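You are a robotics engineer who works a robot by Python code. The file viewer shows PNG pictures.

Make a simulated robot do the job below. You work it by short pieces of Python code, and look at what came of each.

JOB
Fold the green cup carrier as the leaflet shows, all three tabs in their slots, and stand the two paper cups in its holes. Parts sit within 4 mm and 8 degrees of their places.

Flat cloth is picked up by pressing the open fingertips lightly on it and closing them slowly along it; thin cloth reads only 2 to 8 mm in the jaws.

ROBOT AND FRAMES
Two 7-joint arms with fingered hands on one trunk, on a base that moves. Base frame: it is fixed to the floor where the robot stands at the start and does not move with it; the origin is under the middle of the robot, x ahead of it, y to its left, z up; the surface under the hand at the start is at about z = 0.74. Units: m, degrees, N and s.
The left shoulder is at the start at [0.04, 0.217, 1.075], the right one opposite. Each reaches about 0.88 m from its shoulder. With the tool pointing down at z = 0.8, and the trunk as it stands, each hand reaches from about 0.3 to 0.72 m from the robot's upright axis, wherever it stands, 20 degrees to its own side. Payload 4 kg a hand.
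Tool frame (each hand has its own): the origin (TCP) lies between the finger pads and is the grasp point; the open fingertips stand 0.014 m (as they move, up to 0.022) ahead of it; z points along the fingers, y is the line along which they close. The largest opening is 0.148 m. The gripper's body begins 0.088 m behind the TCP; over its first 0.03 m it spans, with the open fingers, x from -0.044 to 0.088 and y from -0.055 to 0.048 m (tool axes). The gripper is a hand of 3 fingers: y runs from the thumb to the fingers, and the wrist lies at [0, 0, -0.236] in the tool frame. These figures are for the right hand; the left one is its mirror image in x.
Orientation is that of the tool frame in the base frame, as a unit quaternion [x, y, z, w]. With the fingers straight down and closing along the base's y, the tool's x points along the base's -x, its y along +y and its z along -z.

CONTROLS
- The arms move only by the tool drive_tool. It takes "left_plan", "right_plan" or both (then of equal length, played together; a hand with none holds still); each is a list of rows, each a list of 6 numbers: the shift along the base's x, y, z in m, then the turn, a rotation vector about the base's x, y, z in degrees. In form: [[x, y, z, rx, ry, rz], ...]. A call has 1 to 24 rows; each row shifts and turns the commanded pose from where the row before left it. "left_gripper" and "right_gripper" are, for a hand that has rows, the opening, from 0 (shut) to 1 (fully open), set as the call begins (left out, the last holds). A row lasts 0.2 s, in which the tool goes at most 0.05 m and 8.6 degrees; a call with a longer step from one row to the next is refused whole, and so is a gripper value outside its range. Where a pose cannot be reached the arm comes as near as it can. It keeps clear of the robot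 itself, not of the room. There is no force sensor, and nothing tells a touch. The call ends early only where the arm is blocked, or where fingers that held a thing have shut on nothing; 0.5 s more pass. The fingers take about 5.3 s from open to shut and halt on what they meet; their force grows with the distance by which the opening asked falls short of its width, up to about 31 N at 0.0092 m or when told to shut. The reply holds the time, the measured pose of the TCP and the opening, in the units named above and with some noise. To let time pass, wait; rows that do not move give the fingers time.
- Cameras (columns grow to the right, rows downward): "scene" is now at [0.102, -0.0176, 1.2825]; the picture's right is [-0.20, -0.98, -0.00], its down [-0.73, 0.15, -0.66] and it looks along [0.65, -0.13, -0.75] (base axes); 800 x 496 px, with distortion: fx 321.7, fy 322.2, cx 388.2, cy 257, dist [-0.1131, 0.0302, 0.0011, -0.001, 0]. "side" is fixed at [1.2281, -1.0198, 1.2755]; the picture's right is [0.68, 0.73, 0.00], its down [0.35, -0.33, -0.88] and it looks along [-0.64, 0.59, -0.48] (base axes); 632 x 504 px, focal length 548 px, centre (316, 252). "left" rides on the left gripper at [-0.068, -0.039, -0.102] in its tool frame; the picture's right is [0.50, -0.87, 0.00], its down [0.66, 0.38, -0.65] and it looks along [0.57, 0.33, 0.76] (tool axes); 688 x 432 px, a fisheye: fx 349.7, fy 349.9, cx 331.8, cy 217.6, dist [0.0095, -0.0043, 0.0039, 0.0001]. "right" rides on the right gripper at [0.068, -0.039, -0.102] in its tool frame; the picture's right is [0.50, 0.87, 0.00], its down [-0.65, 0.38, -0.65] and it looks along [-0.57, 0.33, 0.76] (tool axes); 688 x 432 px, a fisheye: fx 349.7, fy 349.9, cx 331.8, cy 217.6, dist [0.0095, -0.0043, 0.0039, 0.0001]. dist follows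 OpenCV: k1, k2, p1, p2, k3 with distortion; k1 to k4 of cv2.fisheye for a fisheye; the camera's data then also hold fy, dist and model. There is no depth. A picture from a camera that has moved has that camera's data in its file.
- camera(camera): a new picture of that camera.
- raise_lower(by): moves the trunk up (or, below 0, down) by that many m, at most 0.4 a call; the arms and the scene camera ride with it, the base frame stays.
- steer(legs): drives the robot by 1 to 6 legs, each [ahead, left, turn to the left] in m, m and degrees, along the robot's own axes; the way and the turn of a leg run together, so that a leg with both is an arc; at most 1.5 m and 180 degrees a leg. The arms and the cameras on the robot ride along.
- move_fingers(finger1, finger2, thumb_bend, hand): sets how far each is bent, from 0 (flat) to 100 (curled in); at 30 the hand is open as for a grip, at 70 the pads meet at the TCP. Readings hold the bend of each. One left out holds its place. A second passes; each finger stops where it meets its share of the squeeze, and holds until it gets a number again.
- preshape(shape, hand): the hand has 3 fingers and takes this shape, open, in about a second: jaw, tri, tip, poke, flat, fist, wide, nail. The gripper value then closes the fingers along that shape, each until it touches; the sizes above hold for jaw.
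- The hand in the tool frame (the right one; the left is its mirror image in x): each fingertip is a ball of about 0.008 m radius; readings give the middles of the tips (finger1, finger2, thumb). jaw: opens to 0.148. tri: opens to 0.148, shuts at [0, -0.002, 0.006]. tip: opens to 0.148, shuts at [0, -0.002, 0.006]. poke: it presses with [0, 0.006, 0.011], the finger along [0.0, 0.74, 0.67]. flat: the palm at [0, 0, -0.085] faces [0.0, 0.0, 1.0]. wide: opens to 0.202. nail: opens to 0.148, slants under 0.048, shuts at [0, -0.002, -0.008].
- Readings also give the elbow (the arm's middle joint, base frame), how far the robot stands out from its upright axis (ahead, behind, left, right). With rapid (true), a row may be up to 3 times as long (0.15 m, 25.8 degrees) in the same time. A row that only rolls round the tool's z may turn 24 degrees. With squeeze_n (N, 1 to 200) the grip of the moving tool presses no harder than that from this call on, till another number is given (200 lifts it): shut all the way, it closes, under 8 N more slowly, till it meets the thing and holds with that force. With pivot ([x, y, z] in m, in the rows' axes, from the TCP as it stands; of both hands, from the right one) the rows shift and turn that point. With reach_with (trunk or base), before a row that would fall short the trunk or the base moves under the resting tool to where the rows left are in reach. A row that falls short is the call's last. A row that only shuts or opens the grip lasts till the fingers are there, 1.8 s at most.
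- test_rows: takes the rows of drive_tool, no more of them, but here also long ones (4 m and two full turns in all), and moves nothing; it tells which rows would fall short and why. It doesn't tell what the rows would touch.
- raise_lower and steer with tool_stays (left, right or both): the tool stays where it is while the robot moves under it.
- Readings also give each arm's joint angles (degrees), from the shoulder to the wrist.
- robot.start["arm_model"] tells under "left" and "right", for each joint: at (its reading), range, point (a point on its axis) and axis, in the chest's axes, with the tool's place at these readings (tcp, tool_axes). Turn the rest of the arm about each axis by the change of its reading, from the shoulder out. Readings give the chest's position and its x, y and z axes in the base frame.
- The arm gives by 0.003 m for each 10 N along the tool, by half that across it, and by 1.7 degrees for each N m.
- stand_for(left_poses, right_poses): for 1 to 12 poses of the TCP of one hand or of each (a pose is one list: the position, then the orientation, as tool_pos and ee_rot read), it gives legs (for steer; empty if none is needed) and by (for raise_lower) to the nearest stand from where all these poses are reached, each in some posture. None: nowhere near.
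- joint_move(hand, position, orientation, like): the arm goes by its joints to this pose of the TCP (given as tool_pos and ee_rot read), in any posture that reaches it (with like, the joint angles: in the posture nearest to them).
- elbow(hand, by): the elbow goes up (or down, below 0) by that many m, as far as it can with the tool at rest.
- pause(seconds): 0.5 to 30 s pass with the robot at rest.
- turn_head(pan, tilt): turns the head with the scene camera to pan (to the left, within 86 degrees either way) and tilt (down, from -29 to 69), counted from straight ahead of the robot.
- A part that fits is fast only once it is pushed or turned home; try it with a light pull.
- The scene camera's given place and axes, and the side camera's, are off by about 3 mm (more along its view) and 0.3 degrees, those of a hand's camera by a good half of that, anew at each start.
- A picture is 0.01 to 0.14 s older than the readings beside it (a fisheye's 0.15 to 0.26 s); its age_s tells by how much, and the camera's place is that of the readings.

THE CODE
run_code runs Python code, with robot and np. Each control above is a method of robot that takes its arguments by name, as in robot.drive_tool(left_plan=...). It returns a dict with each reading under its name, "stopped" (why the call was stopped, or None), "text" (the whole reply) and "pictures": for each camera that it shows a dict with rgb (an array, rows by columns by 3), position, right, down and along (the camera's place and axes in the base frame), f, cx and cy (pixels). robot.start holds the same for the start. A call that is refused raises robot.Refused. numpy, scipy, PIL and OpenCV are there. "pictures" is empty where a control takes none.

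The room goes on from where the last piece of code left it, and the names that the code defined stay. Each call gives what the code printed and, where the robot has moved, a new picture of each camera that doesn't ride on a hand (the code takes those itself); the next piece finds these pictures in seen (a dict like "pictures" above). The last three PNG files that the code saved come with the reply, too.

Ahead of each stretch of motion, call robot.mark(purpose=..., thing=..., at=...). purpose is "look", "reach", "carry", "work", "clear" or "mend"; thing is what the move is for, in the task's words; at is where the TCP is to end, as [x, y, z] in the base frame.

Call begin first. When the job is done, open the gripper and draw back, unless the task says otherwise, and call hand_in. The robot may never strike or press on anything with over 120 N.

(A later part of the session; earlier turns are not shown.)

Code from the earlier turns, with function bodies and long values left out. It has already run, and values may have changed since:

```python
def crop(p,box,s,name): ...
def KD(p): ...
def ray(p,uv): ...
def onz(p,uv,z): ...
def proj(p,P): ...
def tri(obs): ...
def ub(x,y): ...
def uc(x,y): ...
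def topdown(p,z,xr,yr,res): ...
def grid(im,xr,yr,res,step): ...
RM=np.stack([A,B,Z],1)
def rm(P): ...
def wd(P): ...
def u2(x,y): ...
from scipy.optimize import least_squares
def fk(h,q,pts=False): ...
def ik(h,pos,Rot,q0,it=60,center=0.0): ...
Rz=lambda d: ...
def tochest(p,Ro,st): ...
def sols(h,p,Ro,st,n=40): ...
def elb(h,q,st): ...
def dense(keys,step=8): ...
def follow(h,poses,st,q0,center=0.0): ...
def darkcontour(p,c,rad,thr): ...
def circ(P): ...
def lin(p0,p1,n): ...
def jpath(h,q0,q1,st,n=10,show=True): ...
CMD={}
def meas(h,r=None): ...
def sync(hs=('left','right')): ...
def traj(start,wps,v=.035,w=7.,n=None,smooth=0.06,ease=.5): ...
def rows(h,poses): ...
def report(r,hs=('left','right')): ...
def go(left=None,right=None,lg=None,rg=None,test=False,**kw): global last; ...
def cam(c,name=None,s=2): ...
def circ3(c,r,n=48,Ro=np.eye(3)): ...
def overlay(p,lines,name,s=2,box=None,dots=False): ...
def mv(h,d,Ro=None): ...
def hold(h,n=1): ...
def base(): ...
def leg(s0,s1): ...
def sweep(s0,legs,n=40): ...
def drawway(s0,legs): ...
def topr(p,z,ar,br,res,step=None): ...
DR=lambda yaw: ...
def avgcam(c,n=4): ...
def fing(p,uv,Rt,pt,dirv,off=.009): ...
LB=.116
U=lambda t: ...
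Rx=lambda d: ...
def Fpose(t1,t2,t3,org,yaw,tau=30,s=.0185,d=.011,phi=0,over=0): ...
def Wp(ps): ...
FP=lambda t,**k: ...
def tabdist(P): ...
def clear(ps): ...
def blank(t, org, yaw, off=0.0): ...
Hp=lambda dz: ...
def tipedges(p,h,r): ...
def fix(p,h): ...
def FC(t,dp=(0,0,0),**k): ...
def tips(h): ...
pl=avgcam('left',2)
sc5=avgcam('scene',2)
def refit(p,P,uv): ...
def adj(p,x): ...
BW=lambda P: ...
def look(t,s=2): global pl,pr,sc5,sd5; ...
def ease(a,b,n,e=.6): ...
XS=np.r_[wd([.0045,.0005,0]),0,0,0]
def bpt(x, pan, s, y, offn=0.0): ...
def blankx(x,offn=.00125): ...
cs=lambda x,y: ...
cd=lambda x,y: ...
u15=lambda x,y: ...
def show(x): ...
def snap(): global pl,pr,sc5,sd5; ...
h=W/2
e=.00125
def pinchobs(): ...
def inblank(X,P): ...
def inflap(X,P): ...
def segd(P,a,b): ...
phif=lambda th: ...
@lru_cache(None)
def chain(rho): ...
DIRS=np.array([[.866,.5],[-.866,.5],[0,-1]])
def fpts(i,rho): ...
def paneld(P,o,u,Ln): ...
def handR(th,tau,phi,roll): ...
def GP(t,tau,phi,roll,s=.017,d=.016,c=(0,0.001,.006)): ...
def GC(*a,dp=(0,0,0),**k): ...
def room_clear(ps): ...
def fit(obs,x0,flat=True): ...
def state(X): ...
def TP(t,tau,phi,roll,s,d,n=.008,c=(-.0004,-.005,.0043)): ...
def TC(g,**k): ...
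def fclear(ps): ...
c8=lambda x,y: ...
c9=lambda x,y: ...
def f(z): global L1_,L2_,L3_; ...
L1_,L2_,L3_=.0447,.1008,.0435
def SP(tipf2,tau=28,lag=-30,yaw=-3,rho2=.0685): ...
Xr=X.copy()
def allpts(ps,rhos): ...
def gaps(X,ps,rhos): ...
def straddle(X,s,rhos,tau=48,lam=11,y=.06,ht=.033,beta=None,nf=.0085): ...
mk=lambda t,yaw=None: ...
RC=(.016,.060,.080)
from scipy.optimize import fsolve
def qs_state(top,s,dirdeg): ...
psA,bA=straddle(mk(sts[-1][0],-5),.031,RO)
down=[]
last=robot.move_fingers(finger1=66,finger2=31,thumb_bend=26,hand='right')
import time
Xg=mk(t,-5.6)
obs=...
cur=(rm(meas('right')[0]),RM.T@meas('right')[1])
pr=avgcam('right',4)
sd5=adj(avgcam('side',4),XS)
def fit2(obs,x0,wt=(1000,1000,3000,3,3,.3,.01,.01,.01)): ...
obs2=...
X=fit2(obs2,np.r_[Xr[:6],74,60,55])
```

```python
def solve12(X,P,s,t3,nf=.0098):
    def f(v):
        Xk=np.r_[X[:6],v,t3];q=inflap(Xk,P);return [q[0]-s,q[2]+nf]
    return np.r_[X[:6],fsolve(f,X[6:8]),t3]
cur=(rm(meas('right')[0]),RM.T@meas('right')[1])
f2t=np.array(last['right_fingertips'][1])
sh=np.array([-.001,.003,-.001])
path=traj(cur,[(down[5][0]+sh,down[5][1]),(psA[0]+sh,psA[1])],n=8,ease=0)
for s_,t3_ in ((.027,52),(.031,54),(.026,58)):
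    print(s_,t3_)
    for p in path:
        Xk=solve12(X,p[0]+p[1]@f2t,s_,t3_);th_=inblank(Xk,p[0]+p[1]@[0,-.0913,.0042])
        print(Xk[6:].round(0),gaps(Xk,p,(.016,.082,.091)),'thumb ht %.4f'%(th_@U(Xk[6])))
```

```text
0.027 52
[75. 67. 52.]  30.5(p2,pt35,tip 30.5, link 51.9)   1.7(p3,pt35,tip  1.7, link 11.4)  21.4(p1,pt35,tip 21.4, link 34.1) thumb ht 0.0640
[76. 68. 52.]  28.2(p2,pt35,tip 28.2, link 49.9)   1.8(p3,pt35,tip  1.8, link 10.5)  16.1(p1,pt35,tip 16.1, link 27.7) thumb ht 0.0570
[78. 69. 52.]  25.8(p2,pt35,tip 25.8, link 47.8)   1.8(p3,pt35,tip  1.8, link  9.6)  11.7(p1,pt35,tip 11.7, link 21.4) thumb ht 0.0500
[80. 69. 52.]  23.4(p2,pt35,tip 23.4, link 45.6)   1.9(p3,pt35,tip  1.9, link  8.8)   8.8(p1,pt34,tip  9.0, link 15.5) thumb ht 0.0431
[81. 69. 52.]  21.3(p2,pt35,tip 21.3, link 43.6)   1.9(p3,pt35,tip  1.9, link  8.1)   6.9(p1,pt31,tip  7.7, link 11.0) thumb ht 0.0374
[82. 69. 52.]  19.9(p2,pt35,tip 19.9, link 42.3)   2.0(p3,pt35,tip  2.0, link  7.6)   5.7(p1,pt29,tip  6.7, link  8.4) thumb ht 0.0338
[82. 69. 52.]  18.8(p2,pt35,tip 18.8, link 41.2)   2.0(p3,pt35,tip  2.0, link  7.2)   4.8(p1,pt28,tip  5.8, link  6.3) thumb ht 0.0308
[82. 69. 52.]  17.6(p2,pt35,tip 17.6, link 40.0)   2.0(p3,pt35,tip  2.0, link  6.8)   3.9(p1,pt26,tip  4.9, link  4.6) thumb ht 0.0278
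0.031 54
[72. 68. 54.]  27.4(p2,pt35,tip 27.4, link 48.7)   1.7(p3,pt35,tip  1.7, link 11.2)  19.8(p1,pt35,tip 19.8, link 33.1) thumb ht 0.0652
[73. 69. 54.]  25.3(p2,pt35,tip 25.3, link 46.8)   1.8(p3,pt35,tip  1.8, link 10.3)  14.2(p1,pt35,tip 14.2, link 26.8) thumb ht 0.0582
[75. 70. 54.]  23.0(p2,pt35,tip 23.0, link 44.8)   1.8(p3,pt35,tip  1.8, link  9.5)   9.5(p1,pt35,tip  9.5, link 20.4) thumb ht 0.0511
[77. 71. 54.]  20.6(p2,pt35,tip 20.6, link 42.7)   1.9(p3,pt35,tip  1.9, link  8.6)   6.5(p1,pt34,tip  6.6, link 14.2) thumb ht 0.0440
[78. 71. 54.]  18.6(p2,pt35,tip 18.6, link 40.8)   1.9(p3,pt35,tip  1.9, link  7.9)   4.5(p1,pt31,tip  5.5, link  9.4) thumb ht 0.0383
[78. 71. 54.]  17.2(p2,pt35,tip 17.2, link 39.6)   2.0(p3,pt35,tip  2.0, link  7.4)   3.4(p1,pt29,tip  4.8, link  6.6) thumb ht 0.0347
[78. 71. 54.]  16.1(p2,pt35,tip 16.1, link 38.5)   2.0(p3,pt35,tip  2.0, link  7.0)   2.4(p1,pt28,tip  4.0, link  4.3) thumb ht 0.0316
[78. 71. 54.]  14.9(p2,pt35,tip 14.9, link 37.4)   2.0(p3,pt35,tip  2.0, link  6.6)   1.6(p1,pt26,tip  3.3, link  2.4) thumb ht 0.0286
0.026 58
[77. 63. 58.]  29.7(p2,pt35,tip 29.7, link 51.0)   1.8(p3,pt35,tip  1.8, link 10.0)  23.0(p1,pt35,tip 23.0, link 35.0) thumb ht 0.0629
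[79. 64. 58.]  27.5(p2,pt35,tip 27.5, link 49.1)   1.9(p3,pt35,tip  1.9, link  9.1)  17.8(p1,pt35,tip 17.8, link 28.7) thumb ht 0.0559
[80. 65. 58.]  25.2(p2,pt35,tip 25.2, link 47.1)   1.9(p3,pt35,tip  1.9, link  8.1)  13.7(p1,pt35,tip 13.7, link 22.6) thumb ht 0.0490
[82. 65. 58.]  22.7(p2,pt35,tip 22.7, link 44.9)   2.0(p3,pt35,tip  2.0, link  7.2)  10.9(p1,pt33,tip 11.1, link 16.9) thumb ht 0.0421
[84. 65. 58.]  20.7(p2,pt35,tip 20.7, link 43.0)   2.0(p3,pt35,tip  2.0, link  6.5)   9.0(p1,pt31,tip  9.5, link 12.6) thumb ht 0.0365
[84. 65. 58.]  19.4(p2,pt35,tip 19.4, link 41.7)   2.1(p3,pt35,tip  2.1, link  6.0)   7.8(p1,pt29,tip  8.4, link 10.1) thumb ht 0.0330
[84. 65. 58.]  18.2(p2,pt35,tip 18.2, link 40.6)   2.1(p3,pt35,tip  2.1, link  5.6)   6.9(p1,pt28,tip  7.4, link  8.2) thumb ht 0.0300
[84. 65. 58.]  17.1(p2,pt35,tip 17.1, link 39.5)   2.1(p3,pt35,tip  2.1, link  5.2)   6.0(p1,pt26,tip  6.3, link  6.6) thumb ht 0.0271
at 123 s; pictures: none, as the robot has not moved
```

```python
def rel(ps):
    # command that brings the measured pose to ps, keeping the present error
    pm,Rm=meas('right');w=Wp(ps)
    return (w[0]-(pm-CMD['right'][0]),w[1])
robot.mark(purpose='work',thing='green cup carrier',at=wd(path[-1][0]).tolist())
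go(right=traj(CMD['right'],[rel(path[3]),rel(path[-1])],v=.007,w=2))
snap()
cur=(rm(meas('right')[0]),RM.T@meas('right')[1])
Xg=solve12(X,tips('right')[1],.027,54);print(Xg,last['right_fingertips'])
show(Xg);state(Xg);print(tips('right'))
```

```text
t 125.3 stopped: None
right room [ 0.8676 -0.4131  0.8359] err mm [-2.4 -2.2 -1.1] deg [-0.1  0.   0.1] w 0.0839 [66.0, 33.0, 30.0] q [101.1, 26.9, -125.7, 118.9, 20.4, -39.2, 134.2]
[ 0.9084 -0.4362  0.7422 -0.5563 -0.2727 -6.041  82.3586 67.8675 54.    ] [[0.0138, 0.0071, 0.0059], [-0.0671, 0.0378, 0.007], [-0.0009, -0.09, 0.0035]]
[-0.0388  0.0928  0.0101]
[ 0.027   0.0402 -0.0098]
[-0.0606  0.0649  0.1017]
thumb-top gap 0.0015808488358536807 tab tip [-0.1235  0.      0.0755]
[[ 0.8665 -0.4281  0.843 ]
 [ 0.8043 -0.3687  0.8333]
 [ 0.9269 -0.4072  0.7684]]
at 125 s; pictures: scene, side, a.png, b.png, c.png
```

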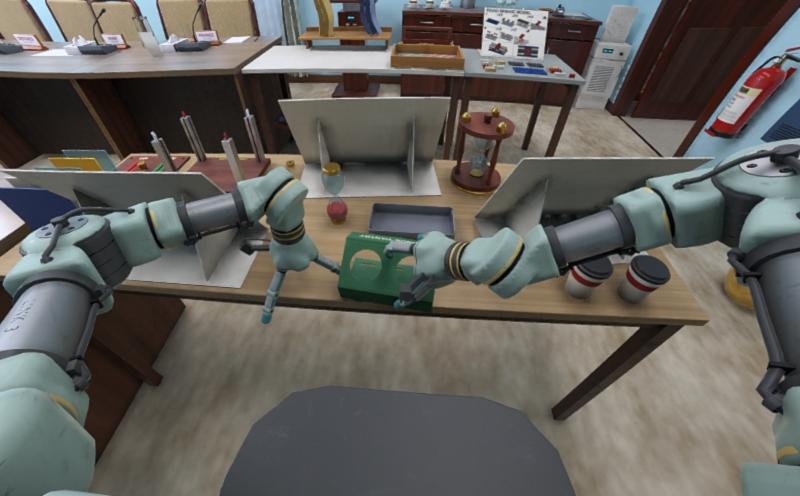

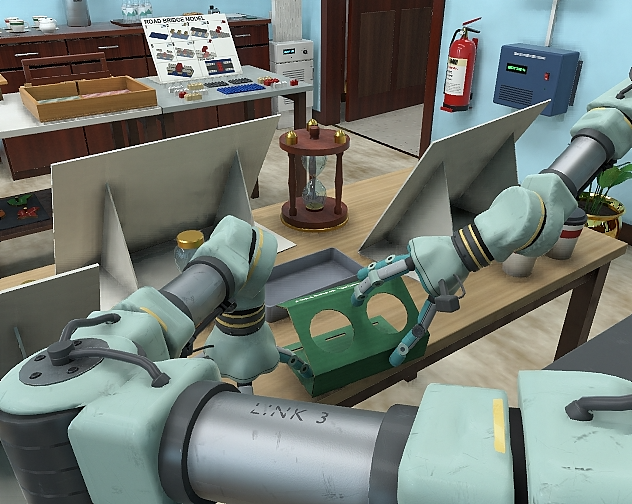

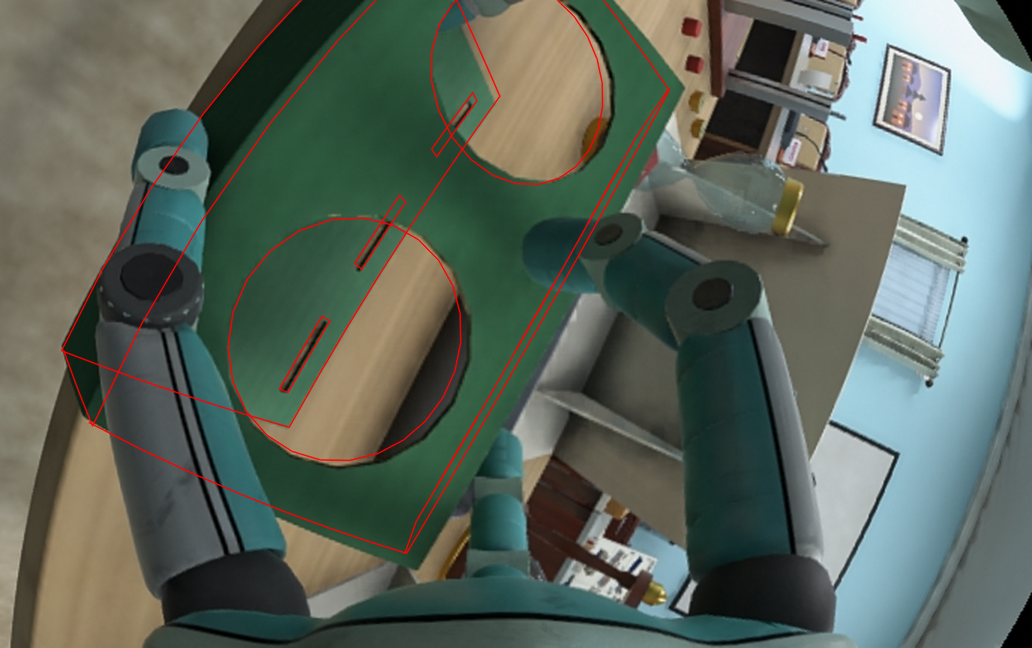

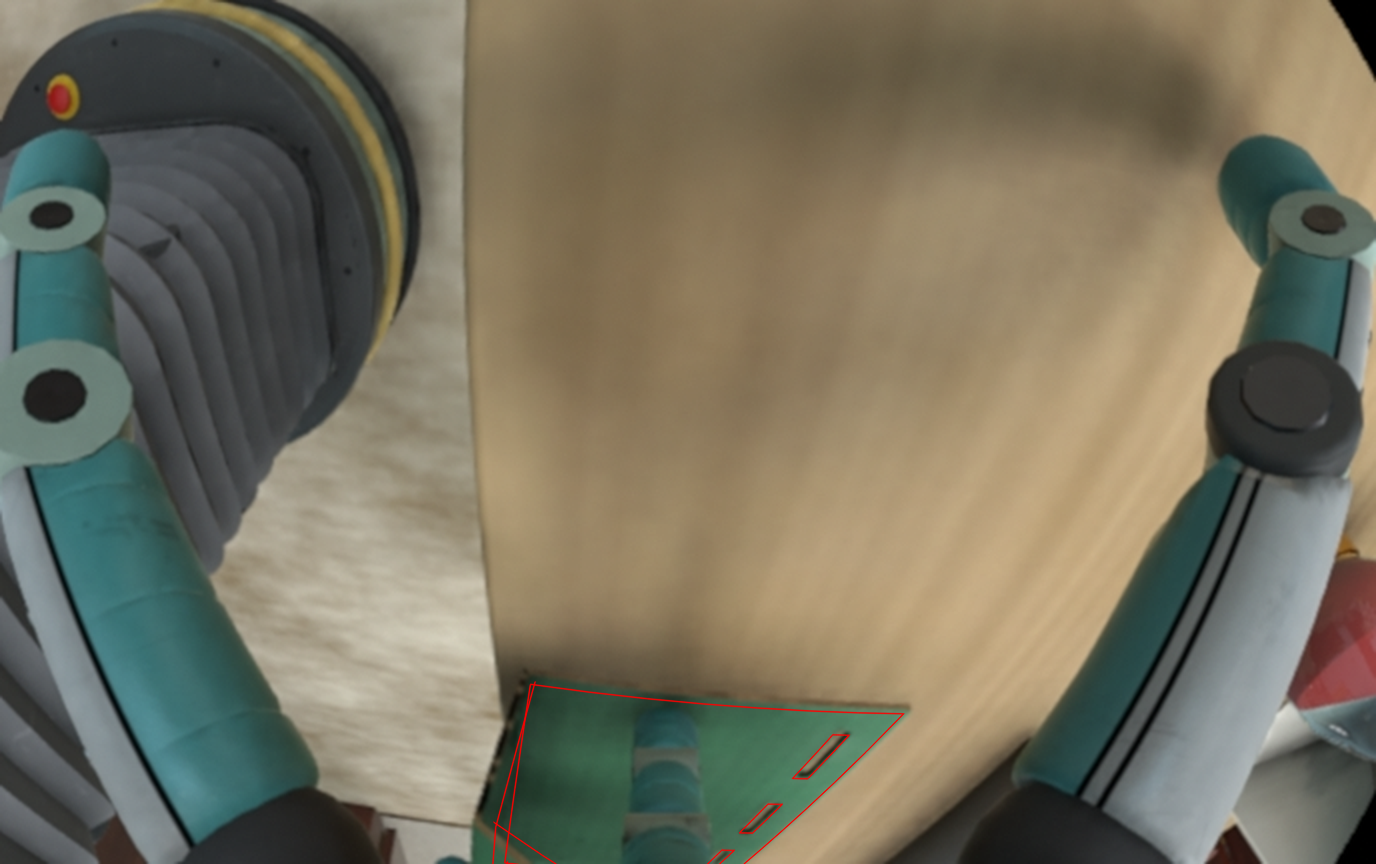

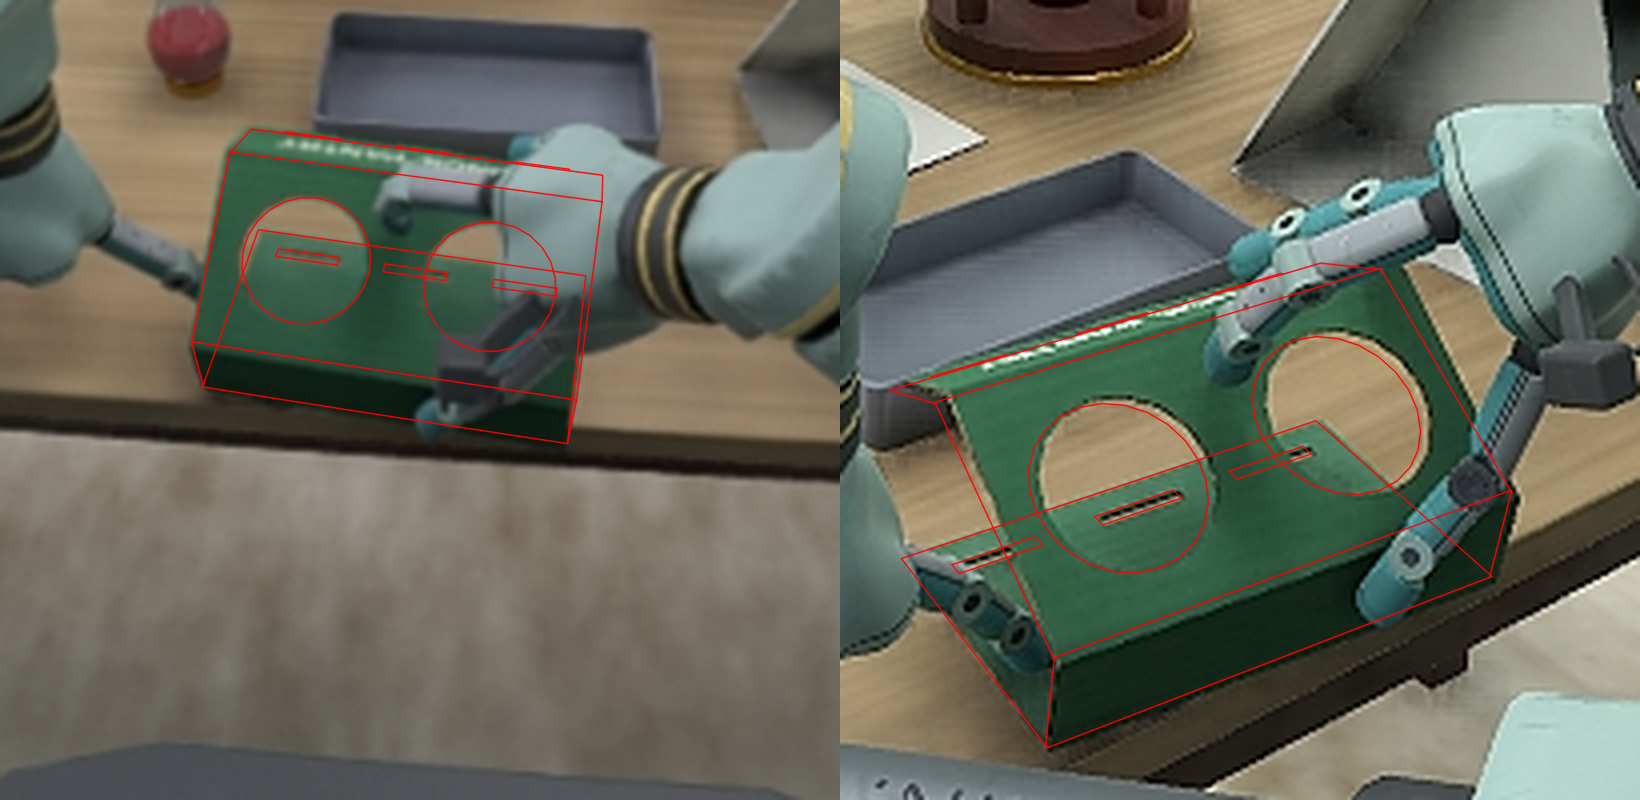

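```python
obs=[(pr,(3,0,h,-e),u15(418,569)),(pr,(3,0,-h,-e),u15(685,89)),(pr,(2,0,h,-e),u15(84,421)),(pr,(1,0,h,-e),u15(63,352)),(pr,(0,-LB,h,e),u15(289,426)),(pr,(0,-LB,-h,e),u15(494,99)),
(sd5,(3,0,-h,-e),cd(951,397)),(sd5,(3,L3_,-h,-e),cd(905,384)),(sd5,(2,0,-h,-e),cd(1058,665)),(sd5,(1,0,-h,-e),cd(1047,750)),(sd5,(3,0,h,-e),cd(1402,265)),(sd5,(2,0,h,-e),cd(1518,495)),
(sc5,(3,L3_,-h,-e),cs(246,127)),(sc5,(3,0,-h,-e),cs(225,155)),(pl,(0,-LB,-h,e),u2(908,710)),(pl,(2,0,-h,-e),u2(474,818)),(pl,(1,0,-h,-e),u2(527,680))]
X=fit2(obs,Xg);state(X);print(gaps(X,cur,(.016,.077,.090)))
crop(sd5,(345,250,445,380),8,'a.png')
```

```text
fit [ 0.9069 -0.4356  0.742  -0.4092 -0.6909 -6.0021 75.836  69.8181 59.3447] res mm [-1.  -0.   0.2 -2.8 -2.5  0.3 -0.9 -0.7  0.2  0.6  2.1 -0.6 -2.6 -0.8 -3.  -0.1  1.5  0.6  0.2  0.3 -3.5 -2.4  1.1  0.6  0.9  0.3 -0.  -2.3 -0.8
  0.2  0.2  1.2  1.3 -0.3]
[-0.03    0.093   0.0126]
[ 0.0354  0.0403 -0.0085]
[-0.0499  0.0653  0.1047]
thumb-top gap -0.0016281395865286848 tab tip [-0.114   0.      0.0808]
 10.3(p2,pt35,tip 10.3, link 32.6)   0.3(p3,pt35,tip  0.3, link  6.6)  -1.9(p1,pt27,tip  0.2, link -0.4)
at 125 s; pictures: a.png
```

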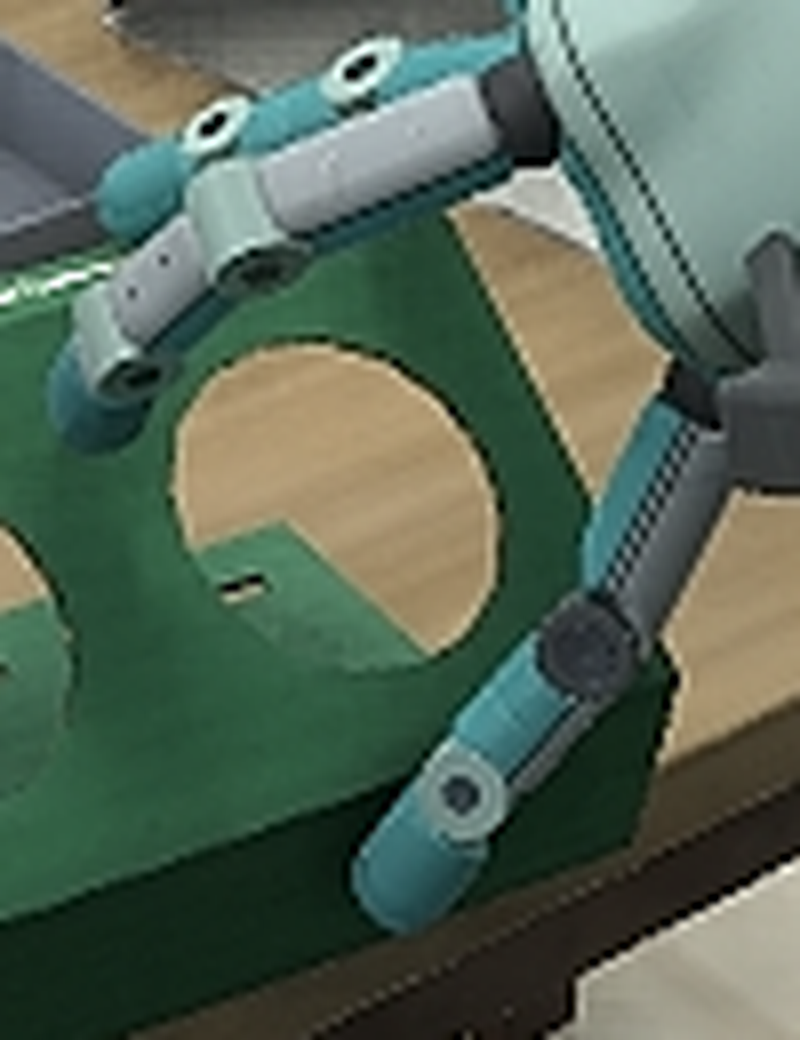

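```python
last=robot.move_fingers(finger2=38,thumb_bend=28,hand='right');report(last,['right'])
time.sleep(.3);snap()
last=robot.camera(camera='right');print(last['right_fingertips'],last['right_bend'])
def solve3(X,s,nf=.009):
    P=tips('right')
    def f(v):
        Xk=np.r_[X[:6],v];q=inflap(Xk,P[1]);return [q[0]-s,q[2]+nf,inblank(Xk,P[2])@U(v[0]+90)+.0094]
    return np.r_[X[:6],fsolve(f,X[6:9])]
Xg=solve3(X,.033);print(Xg);show(Xg);print(tips('right'))
```

```text
t 126.8 stopped: None
right room [ 0.8678 -0.4136  0.836 ] err mm [-2.1 -2.6 -1. ] deg [-0.1 -0.  -0.1] w 0.0862 [66.0, 39.0, 28.0] q [101.1, 26.8, -125.7, 118.9, 20.5, -39.3, 134.3]
Traceback (most recent call last):
  File "code68", line 3, in <module>
    last=robot.camera(camera='right');print(last['right_fingertips'],last['right_bend'])
                                            ~~~~^^^^^^^^^^^^^^^^^^^^
KeyError: 'right_fingertips'
at 127 s; pictures: scene, side
```

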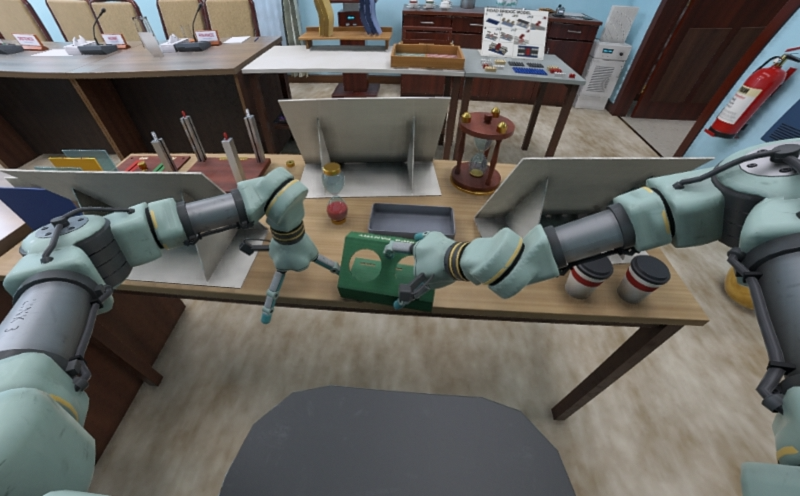

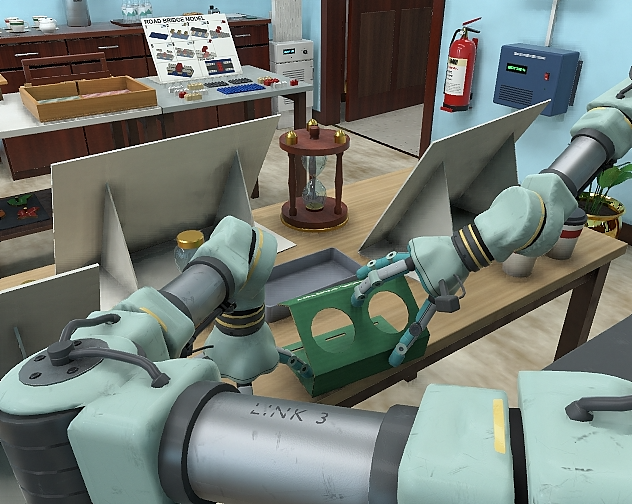

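```python
print(last.keys(), last['text'][:600]); print([k for k in dir(robot) if not k.startswith('_')])
snap();show(X)
```

```text
dict_keys(['stopped', 'text', 'taken', 'pictures']) taken
['Refused', 'start']
at 127 s; pictures: a.png, b.png, c.png
```

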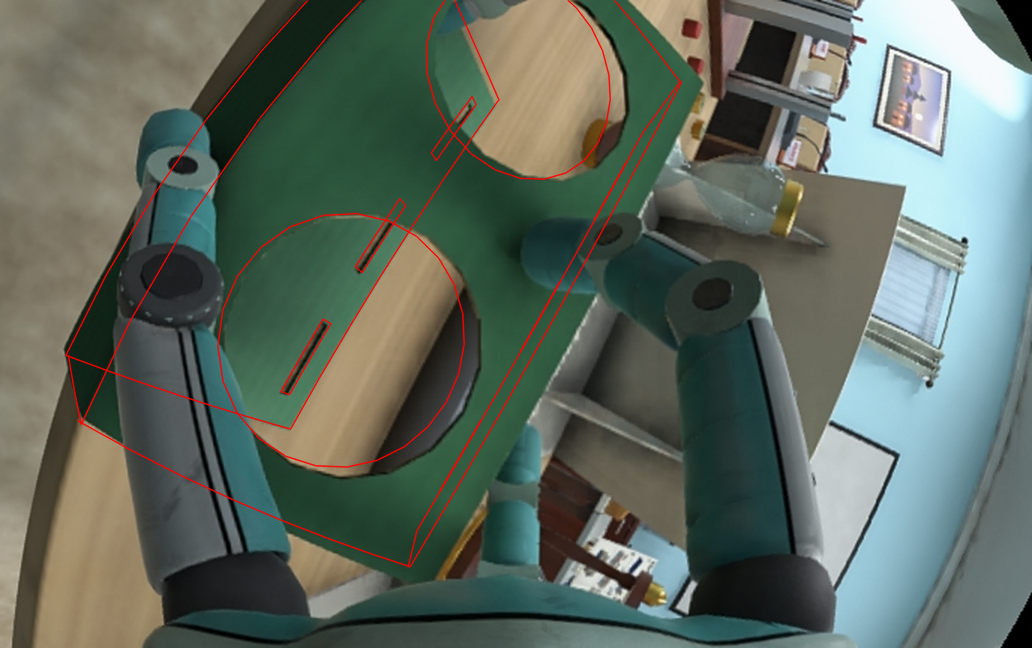

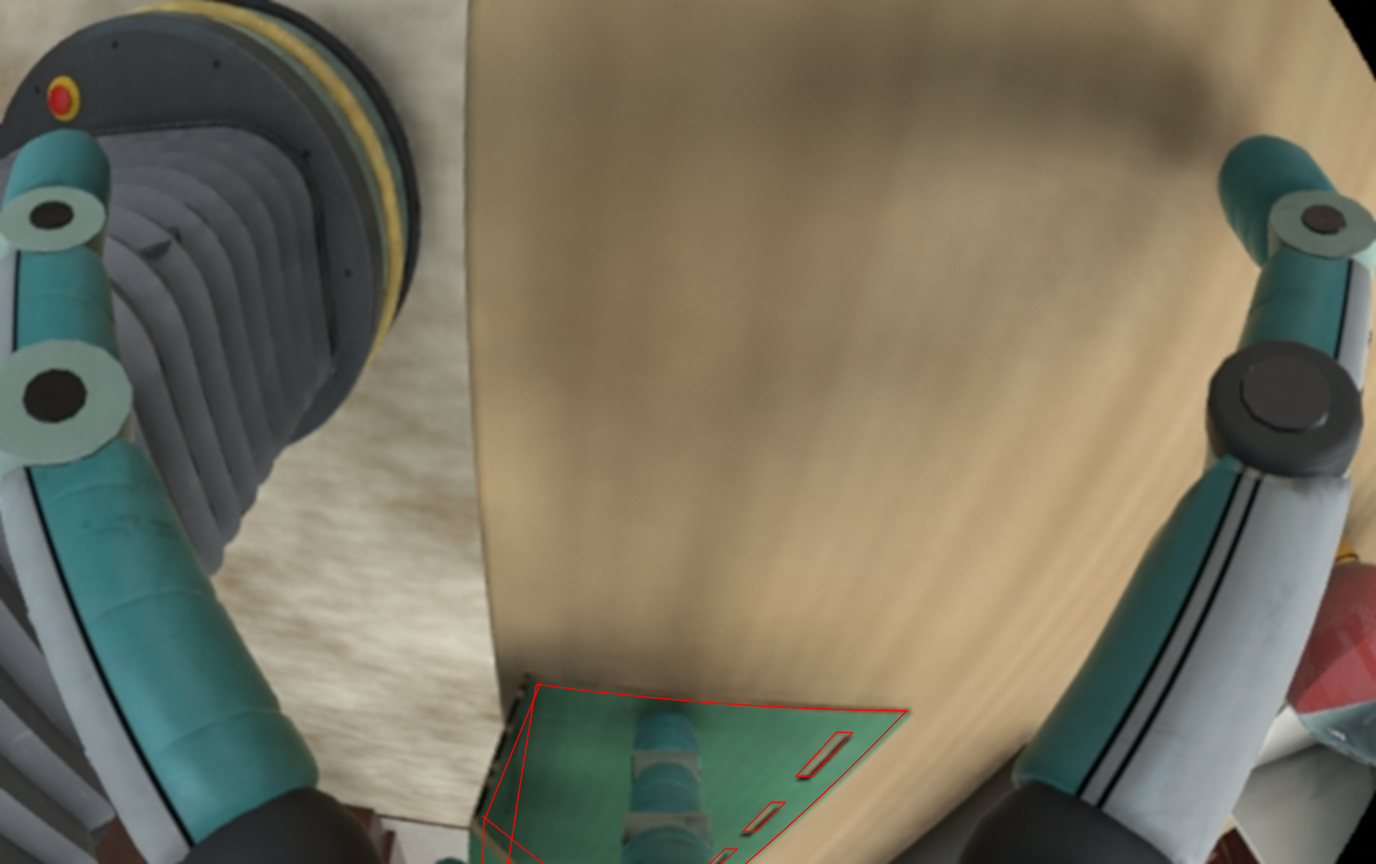

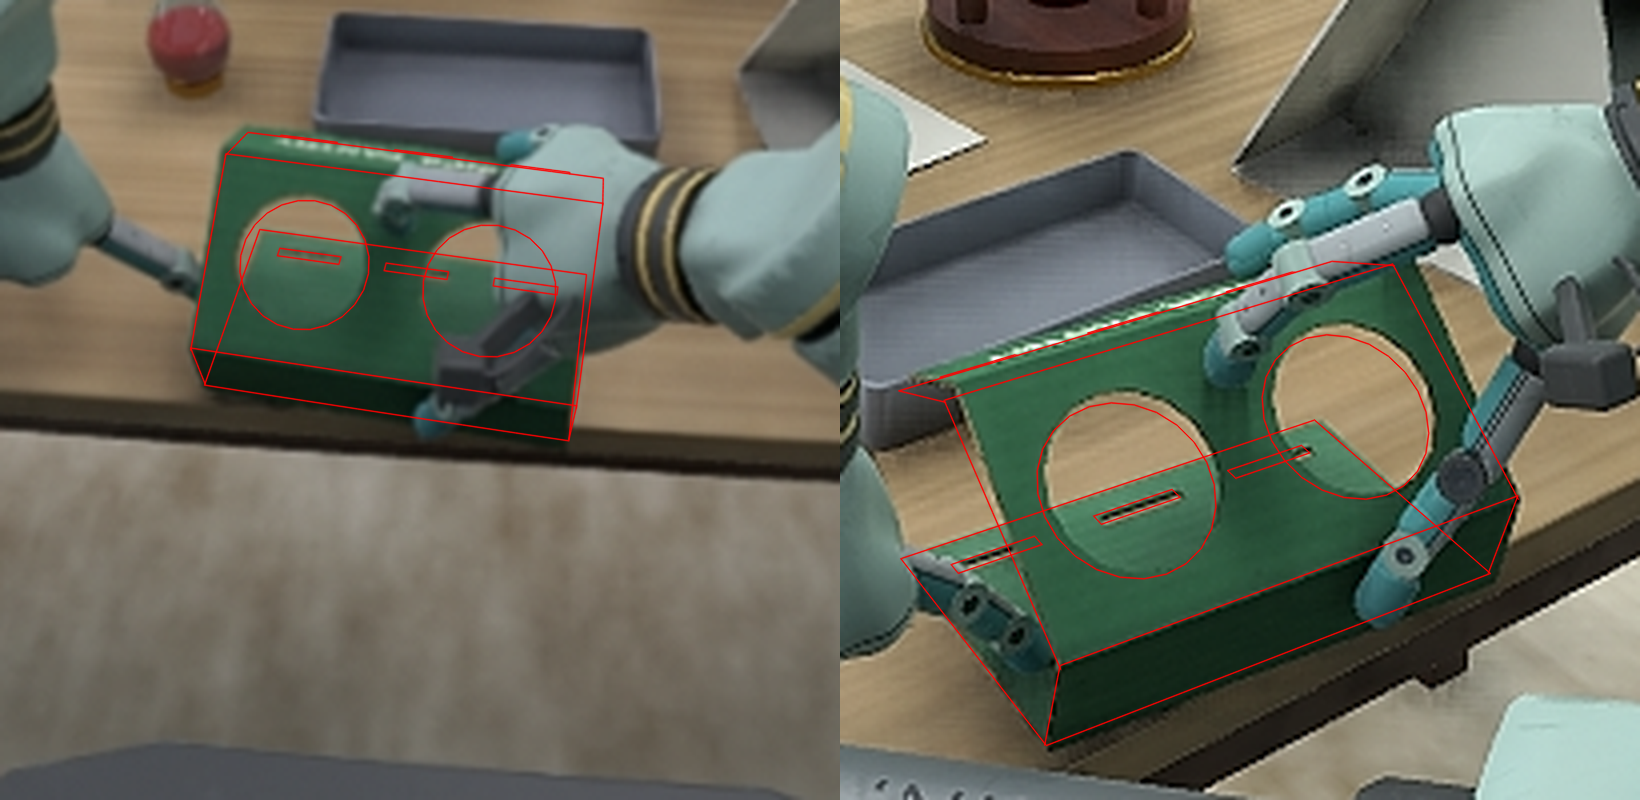

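```python
obs=[(pr,(3,0,h,-e),u15(427,586)),(pr,(3,0,-h,-e),u15(704,82)),(pr,(2,0,h,-e),u15(84,421)),(pr,(1,0,h,-e),u15(64,352)),(pr,(0,-LB,h,e),u15(289,427)),(pr,(0,-LB,-h,e),u15(494,99)),
(sd5,(3,0,-h,-e),cd(957,385)),(sd5,(3,L3_,-h,-e),cd(910,378)),(sd5,(2,0,-h,-e),cd(1058,665)),(sd5,(1,0,-h,-e),cd(1047,750)),(sd5,(2,0,h,-e),cd(1518,495)),
(sc5,(3,L3_,-h,-e),cs(243,126)),(sc5,(3,0,-h,-e),cs(220,152)),(pl,(0,-LB,-h,e),u2(908,712)),(pl,(2,0,-h,-e),u2(470,818)),(pl,(1,0,-h,-e),u2(527,681))]
X0=X.copy();X=fit2(obs,np.r_[Xr[:6],X[6:]]);print(gaps(X,cur,(.016,.066,.087)))
f2=cur[0]+cur[1]@np.r_[DIRS[1]*.066+np.array([.5,.866])*.003,.006];print(inflap(X,f2))
crop(sd5,(345,250,445,380),8,'a.png');crop(sd5,(265,290,345,400),8,'b.png')
```

```text
fit [ 0.9073 -0.4359  0.7422 -0.5568 -0.5216 -5.8787 76.5759 64.2553 66.5103] res mm [-0.1 -0.2  0.5 -1.2 -2.1  0.6 -1.1 -0.6  0.8  0.4  3.1 -0.5 -2.5 -0.2 -2.6  0.1  1.5  0.5  0.3  0.4  1.   0.5  0.2  0.1  0.3 -2.9 -0.8 -0.1  1.1
  1.5  0.8 -0.5]
  3.5(p2,pt35,tip  3.5, link 25.4)  -7.0(p3,pt35,tip -7.0, link  1.3)  -3.6(p1,pt27,tip -2.1, link -1.4)
[ 0.0338  0.0473 -0.0048]
at 127 s; pictures: a.png, b.png
```

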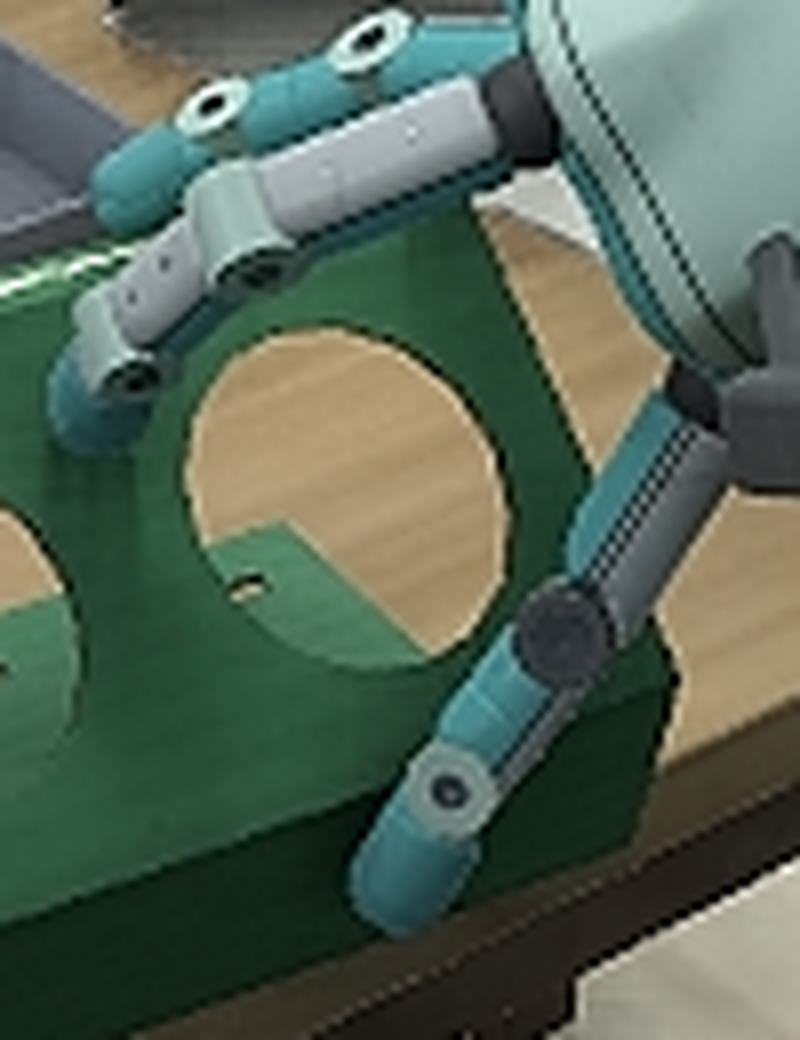

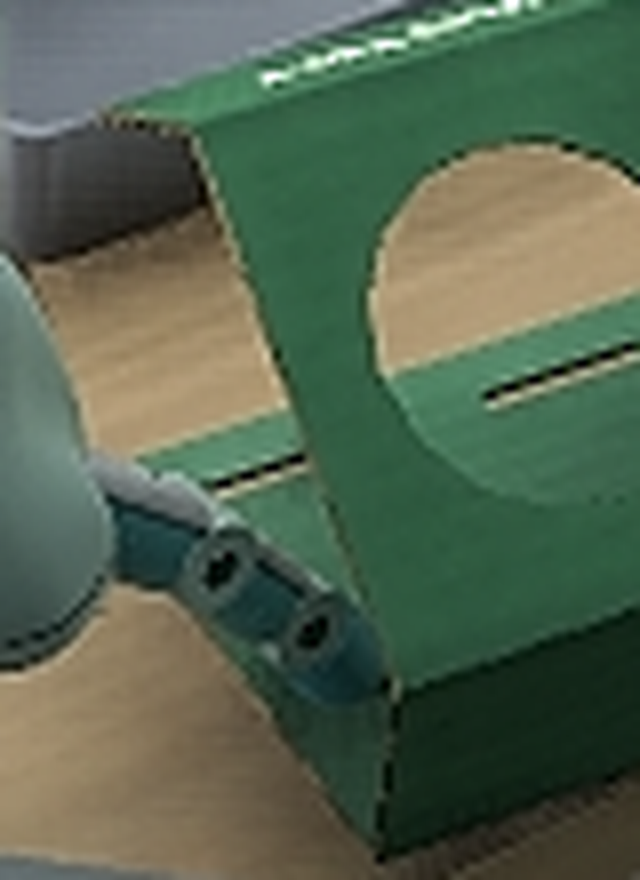

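```python
last=robot.move_fingers(finger2=43,thumb_bend=32,hand='right');report(last,['right']);print(last['right_fingertips'])
snap()
def solve3(X,s,nf=.009):
    P=tips('right')
    def f(v):
        Xk=np.r_[X[:6],v];q=inflap(Xk,P[1]);return [q[0]-s,q[2]+nf,inblank(Xk,P[2])@U(v[0]+90)+.0094]
    return np.r_[X[:6],fsolve(f,X[6:9])]
Xg=solve3(X,.034);print(Xg);show(Xg);print(tips('right'))
```

```text
t 128.7 stopped: None
right room [ 0.8683 -0.4118  0.8366] err mm [-1.6 -0.8 -0.4] deg [-0.2 -0.1  0.1] w 0.0797 [66.0, 41.0, 31.0] q [101.2, 26.9, -125.8, 118.9, 20.5, -38.9, 134.1]
[[0.013, 0.0067, 0.0052], [-0.0551, 0.0294, 0.0056], [0.0002, -0.0869, 0.0042]]
[ 0.9073 -0.4359  0.7422 -0.5568 -0.5216 -5.8787 78.1334 59.5019 90.4847]
[[ 0.8675 -0.4256  0.8435]
 [ 0.8176 -0.375   0.8332]
 [ 0.9259 -0.4075  0.7715]]
at 129 s; pictures: scene, side, a.png, b.png, c.png
```

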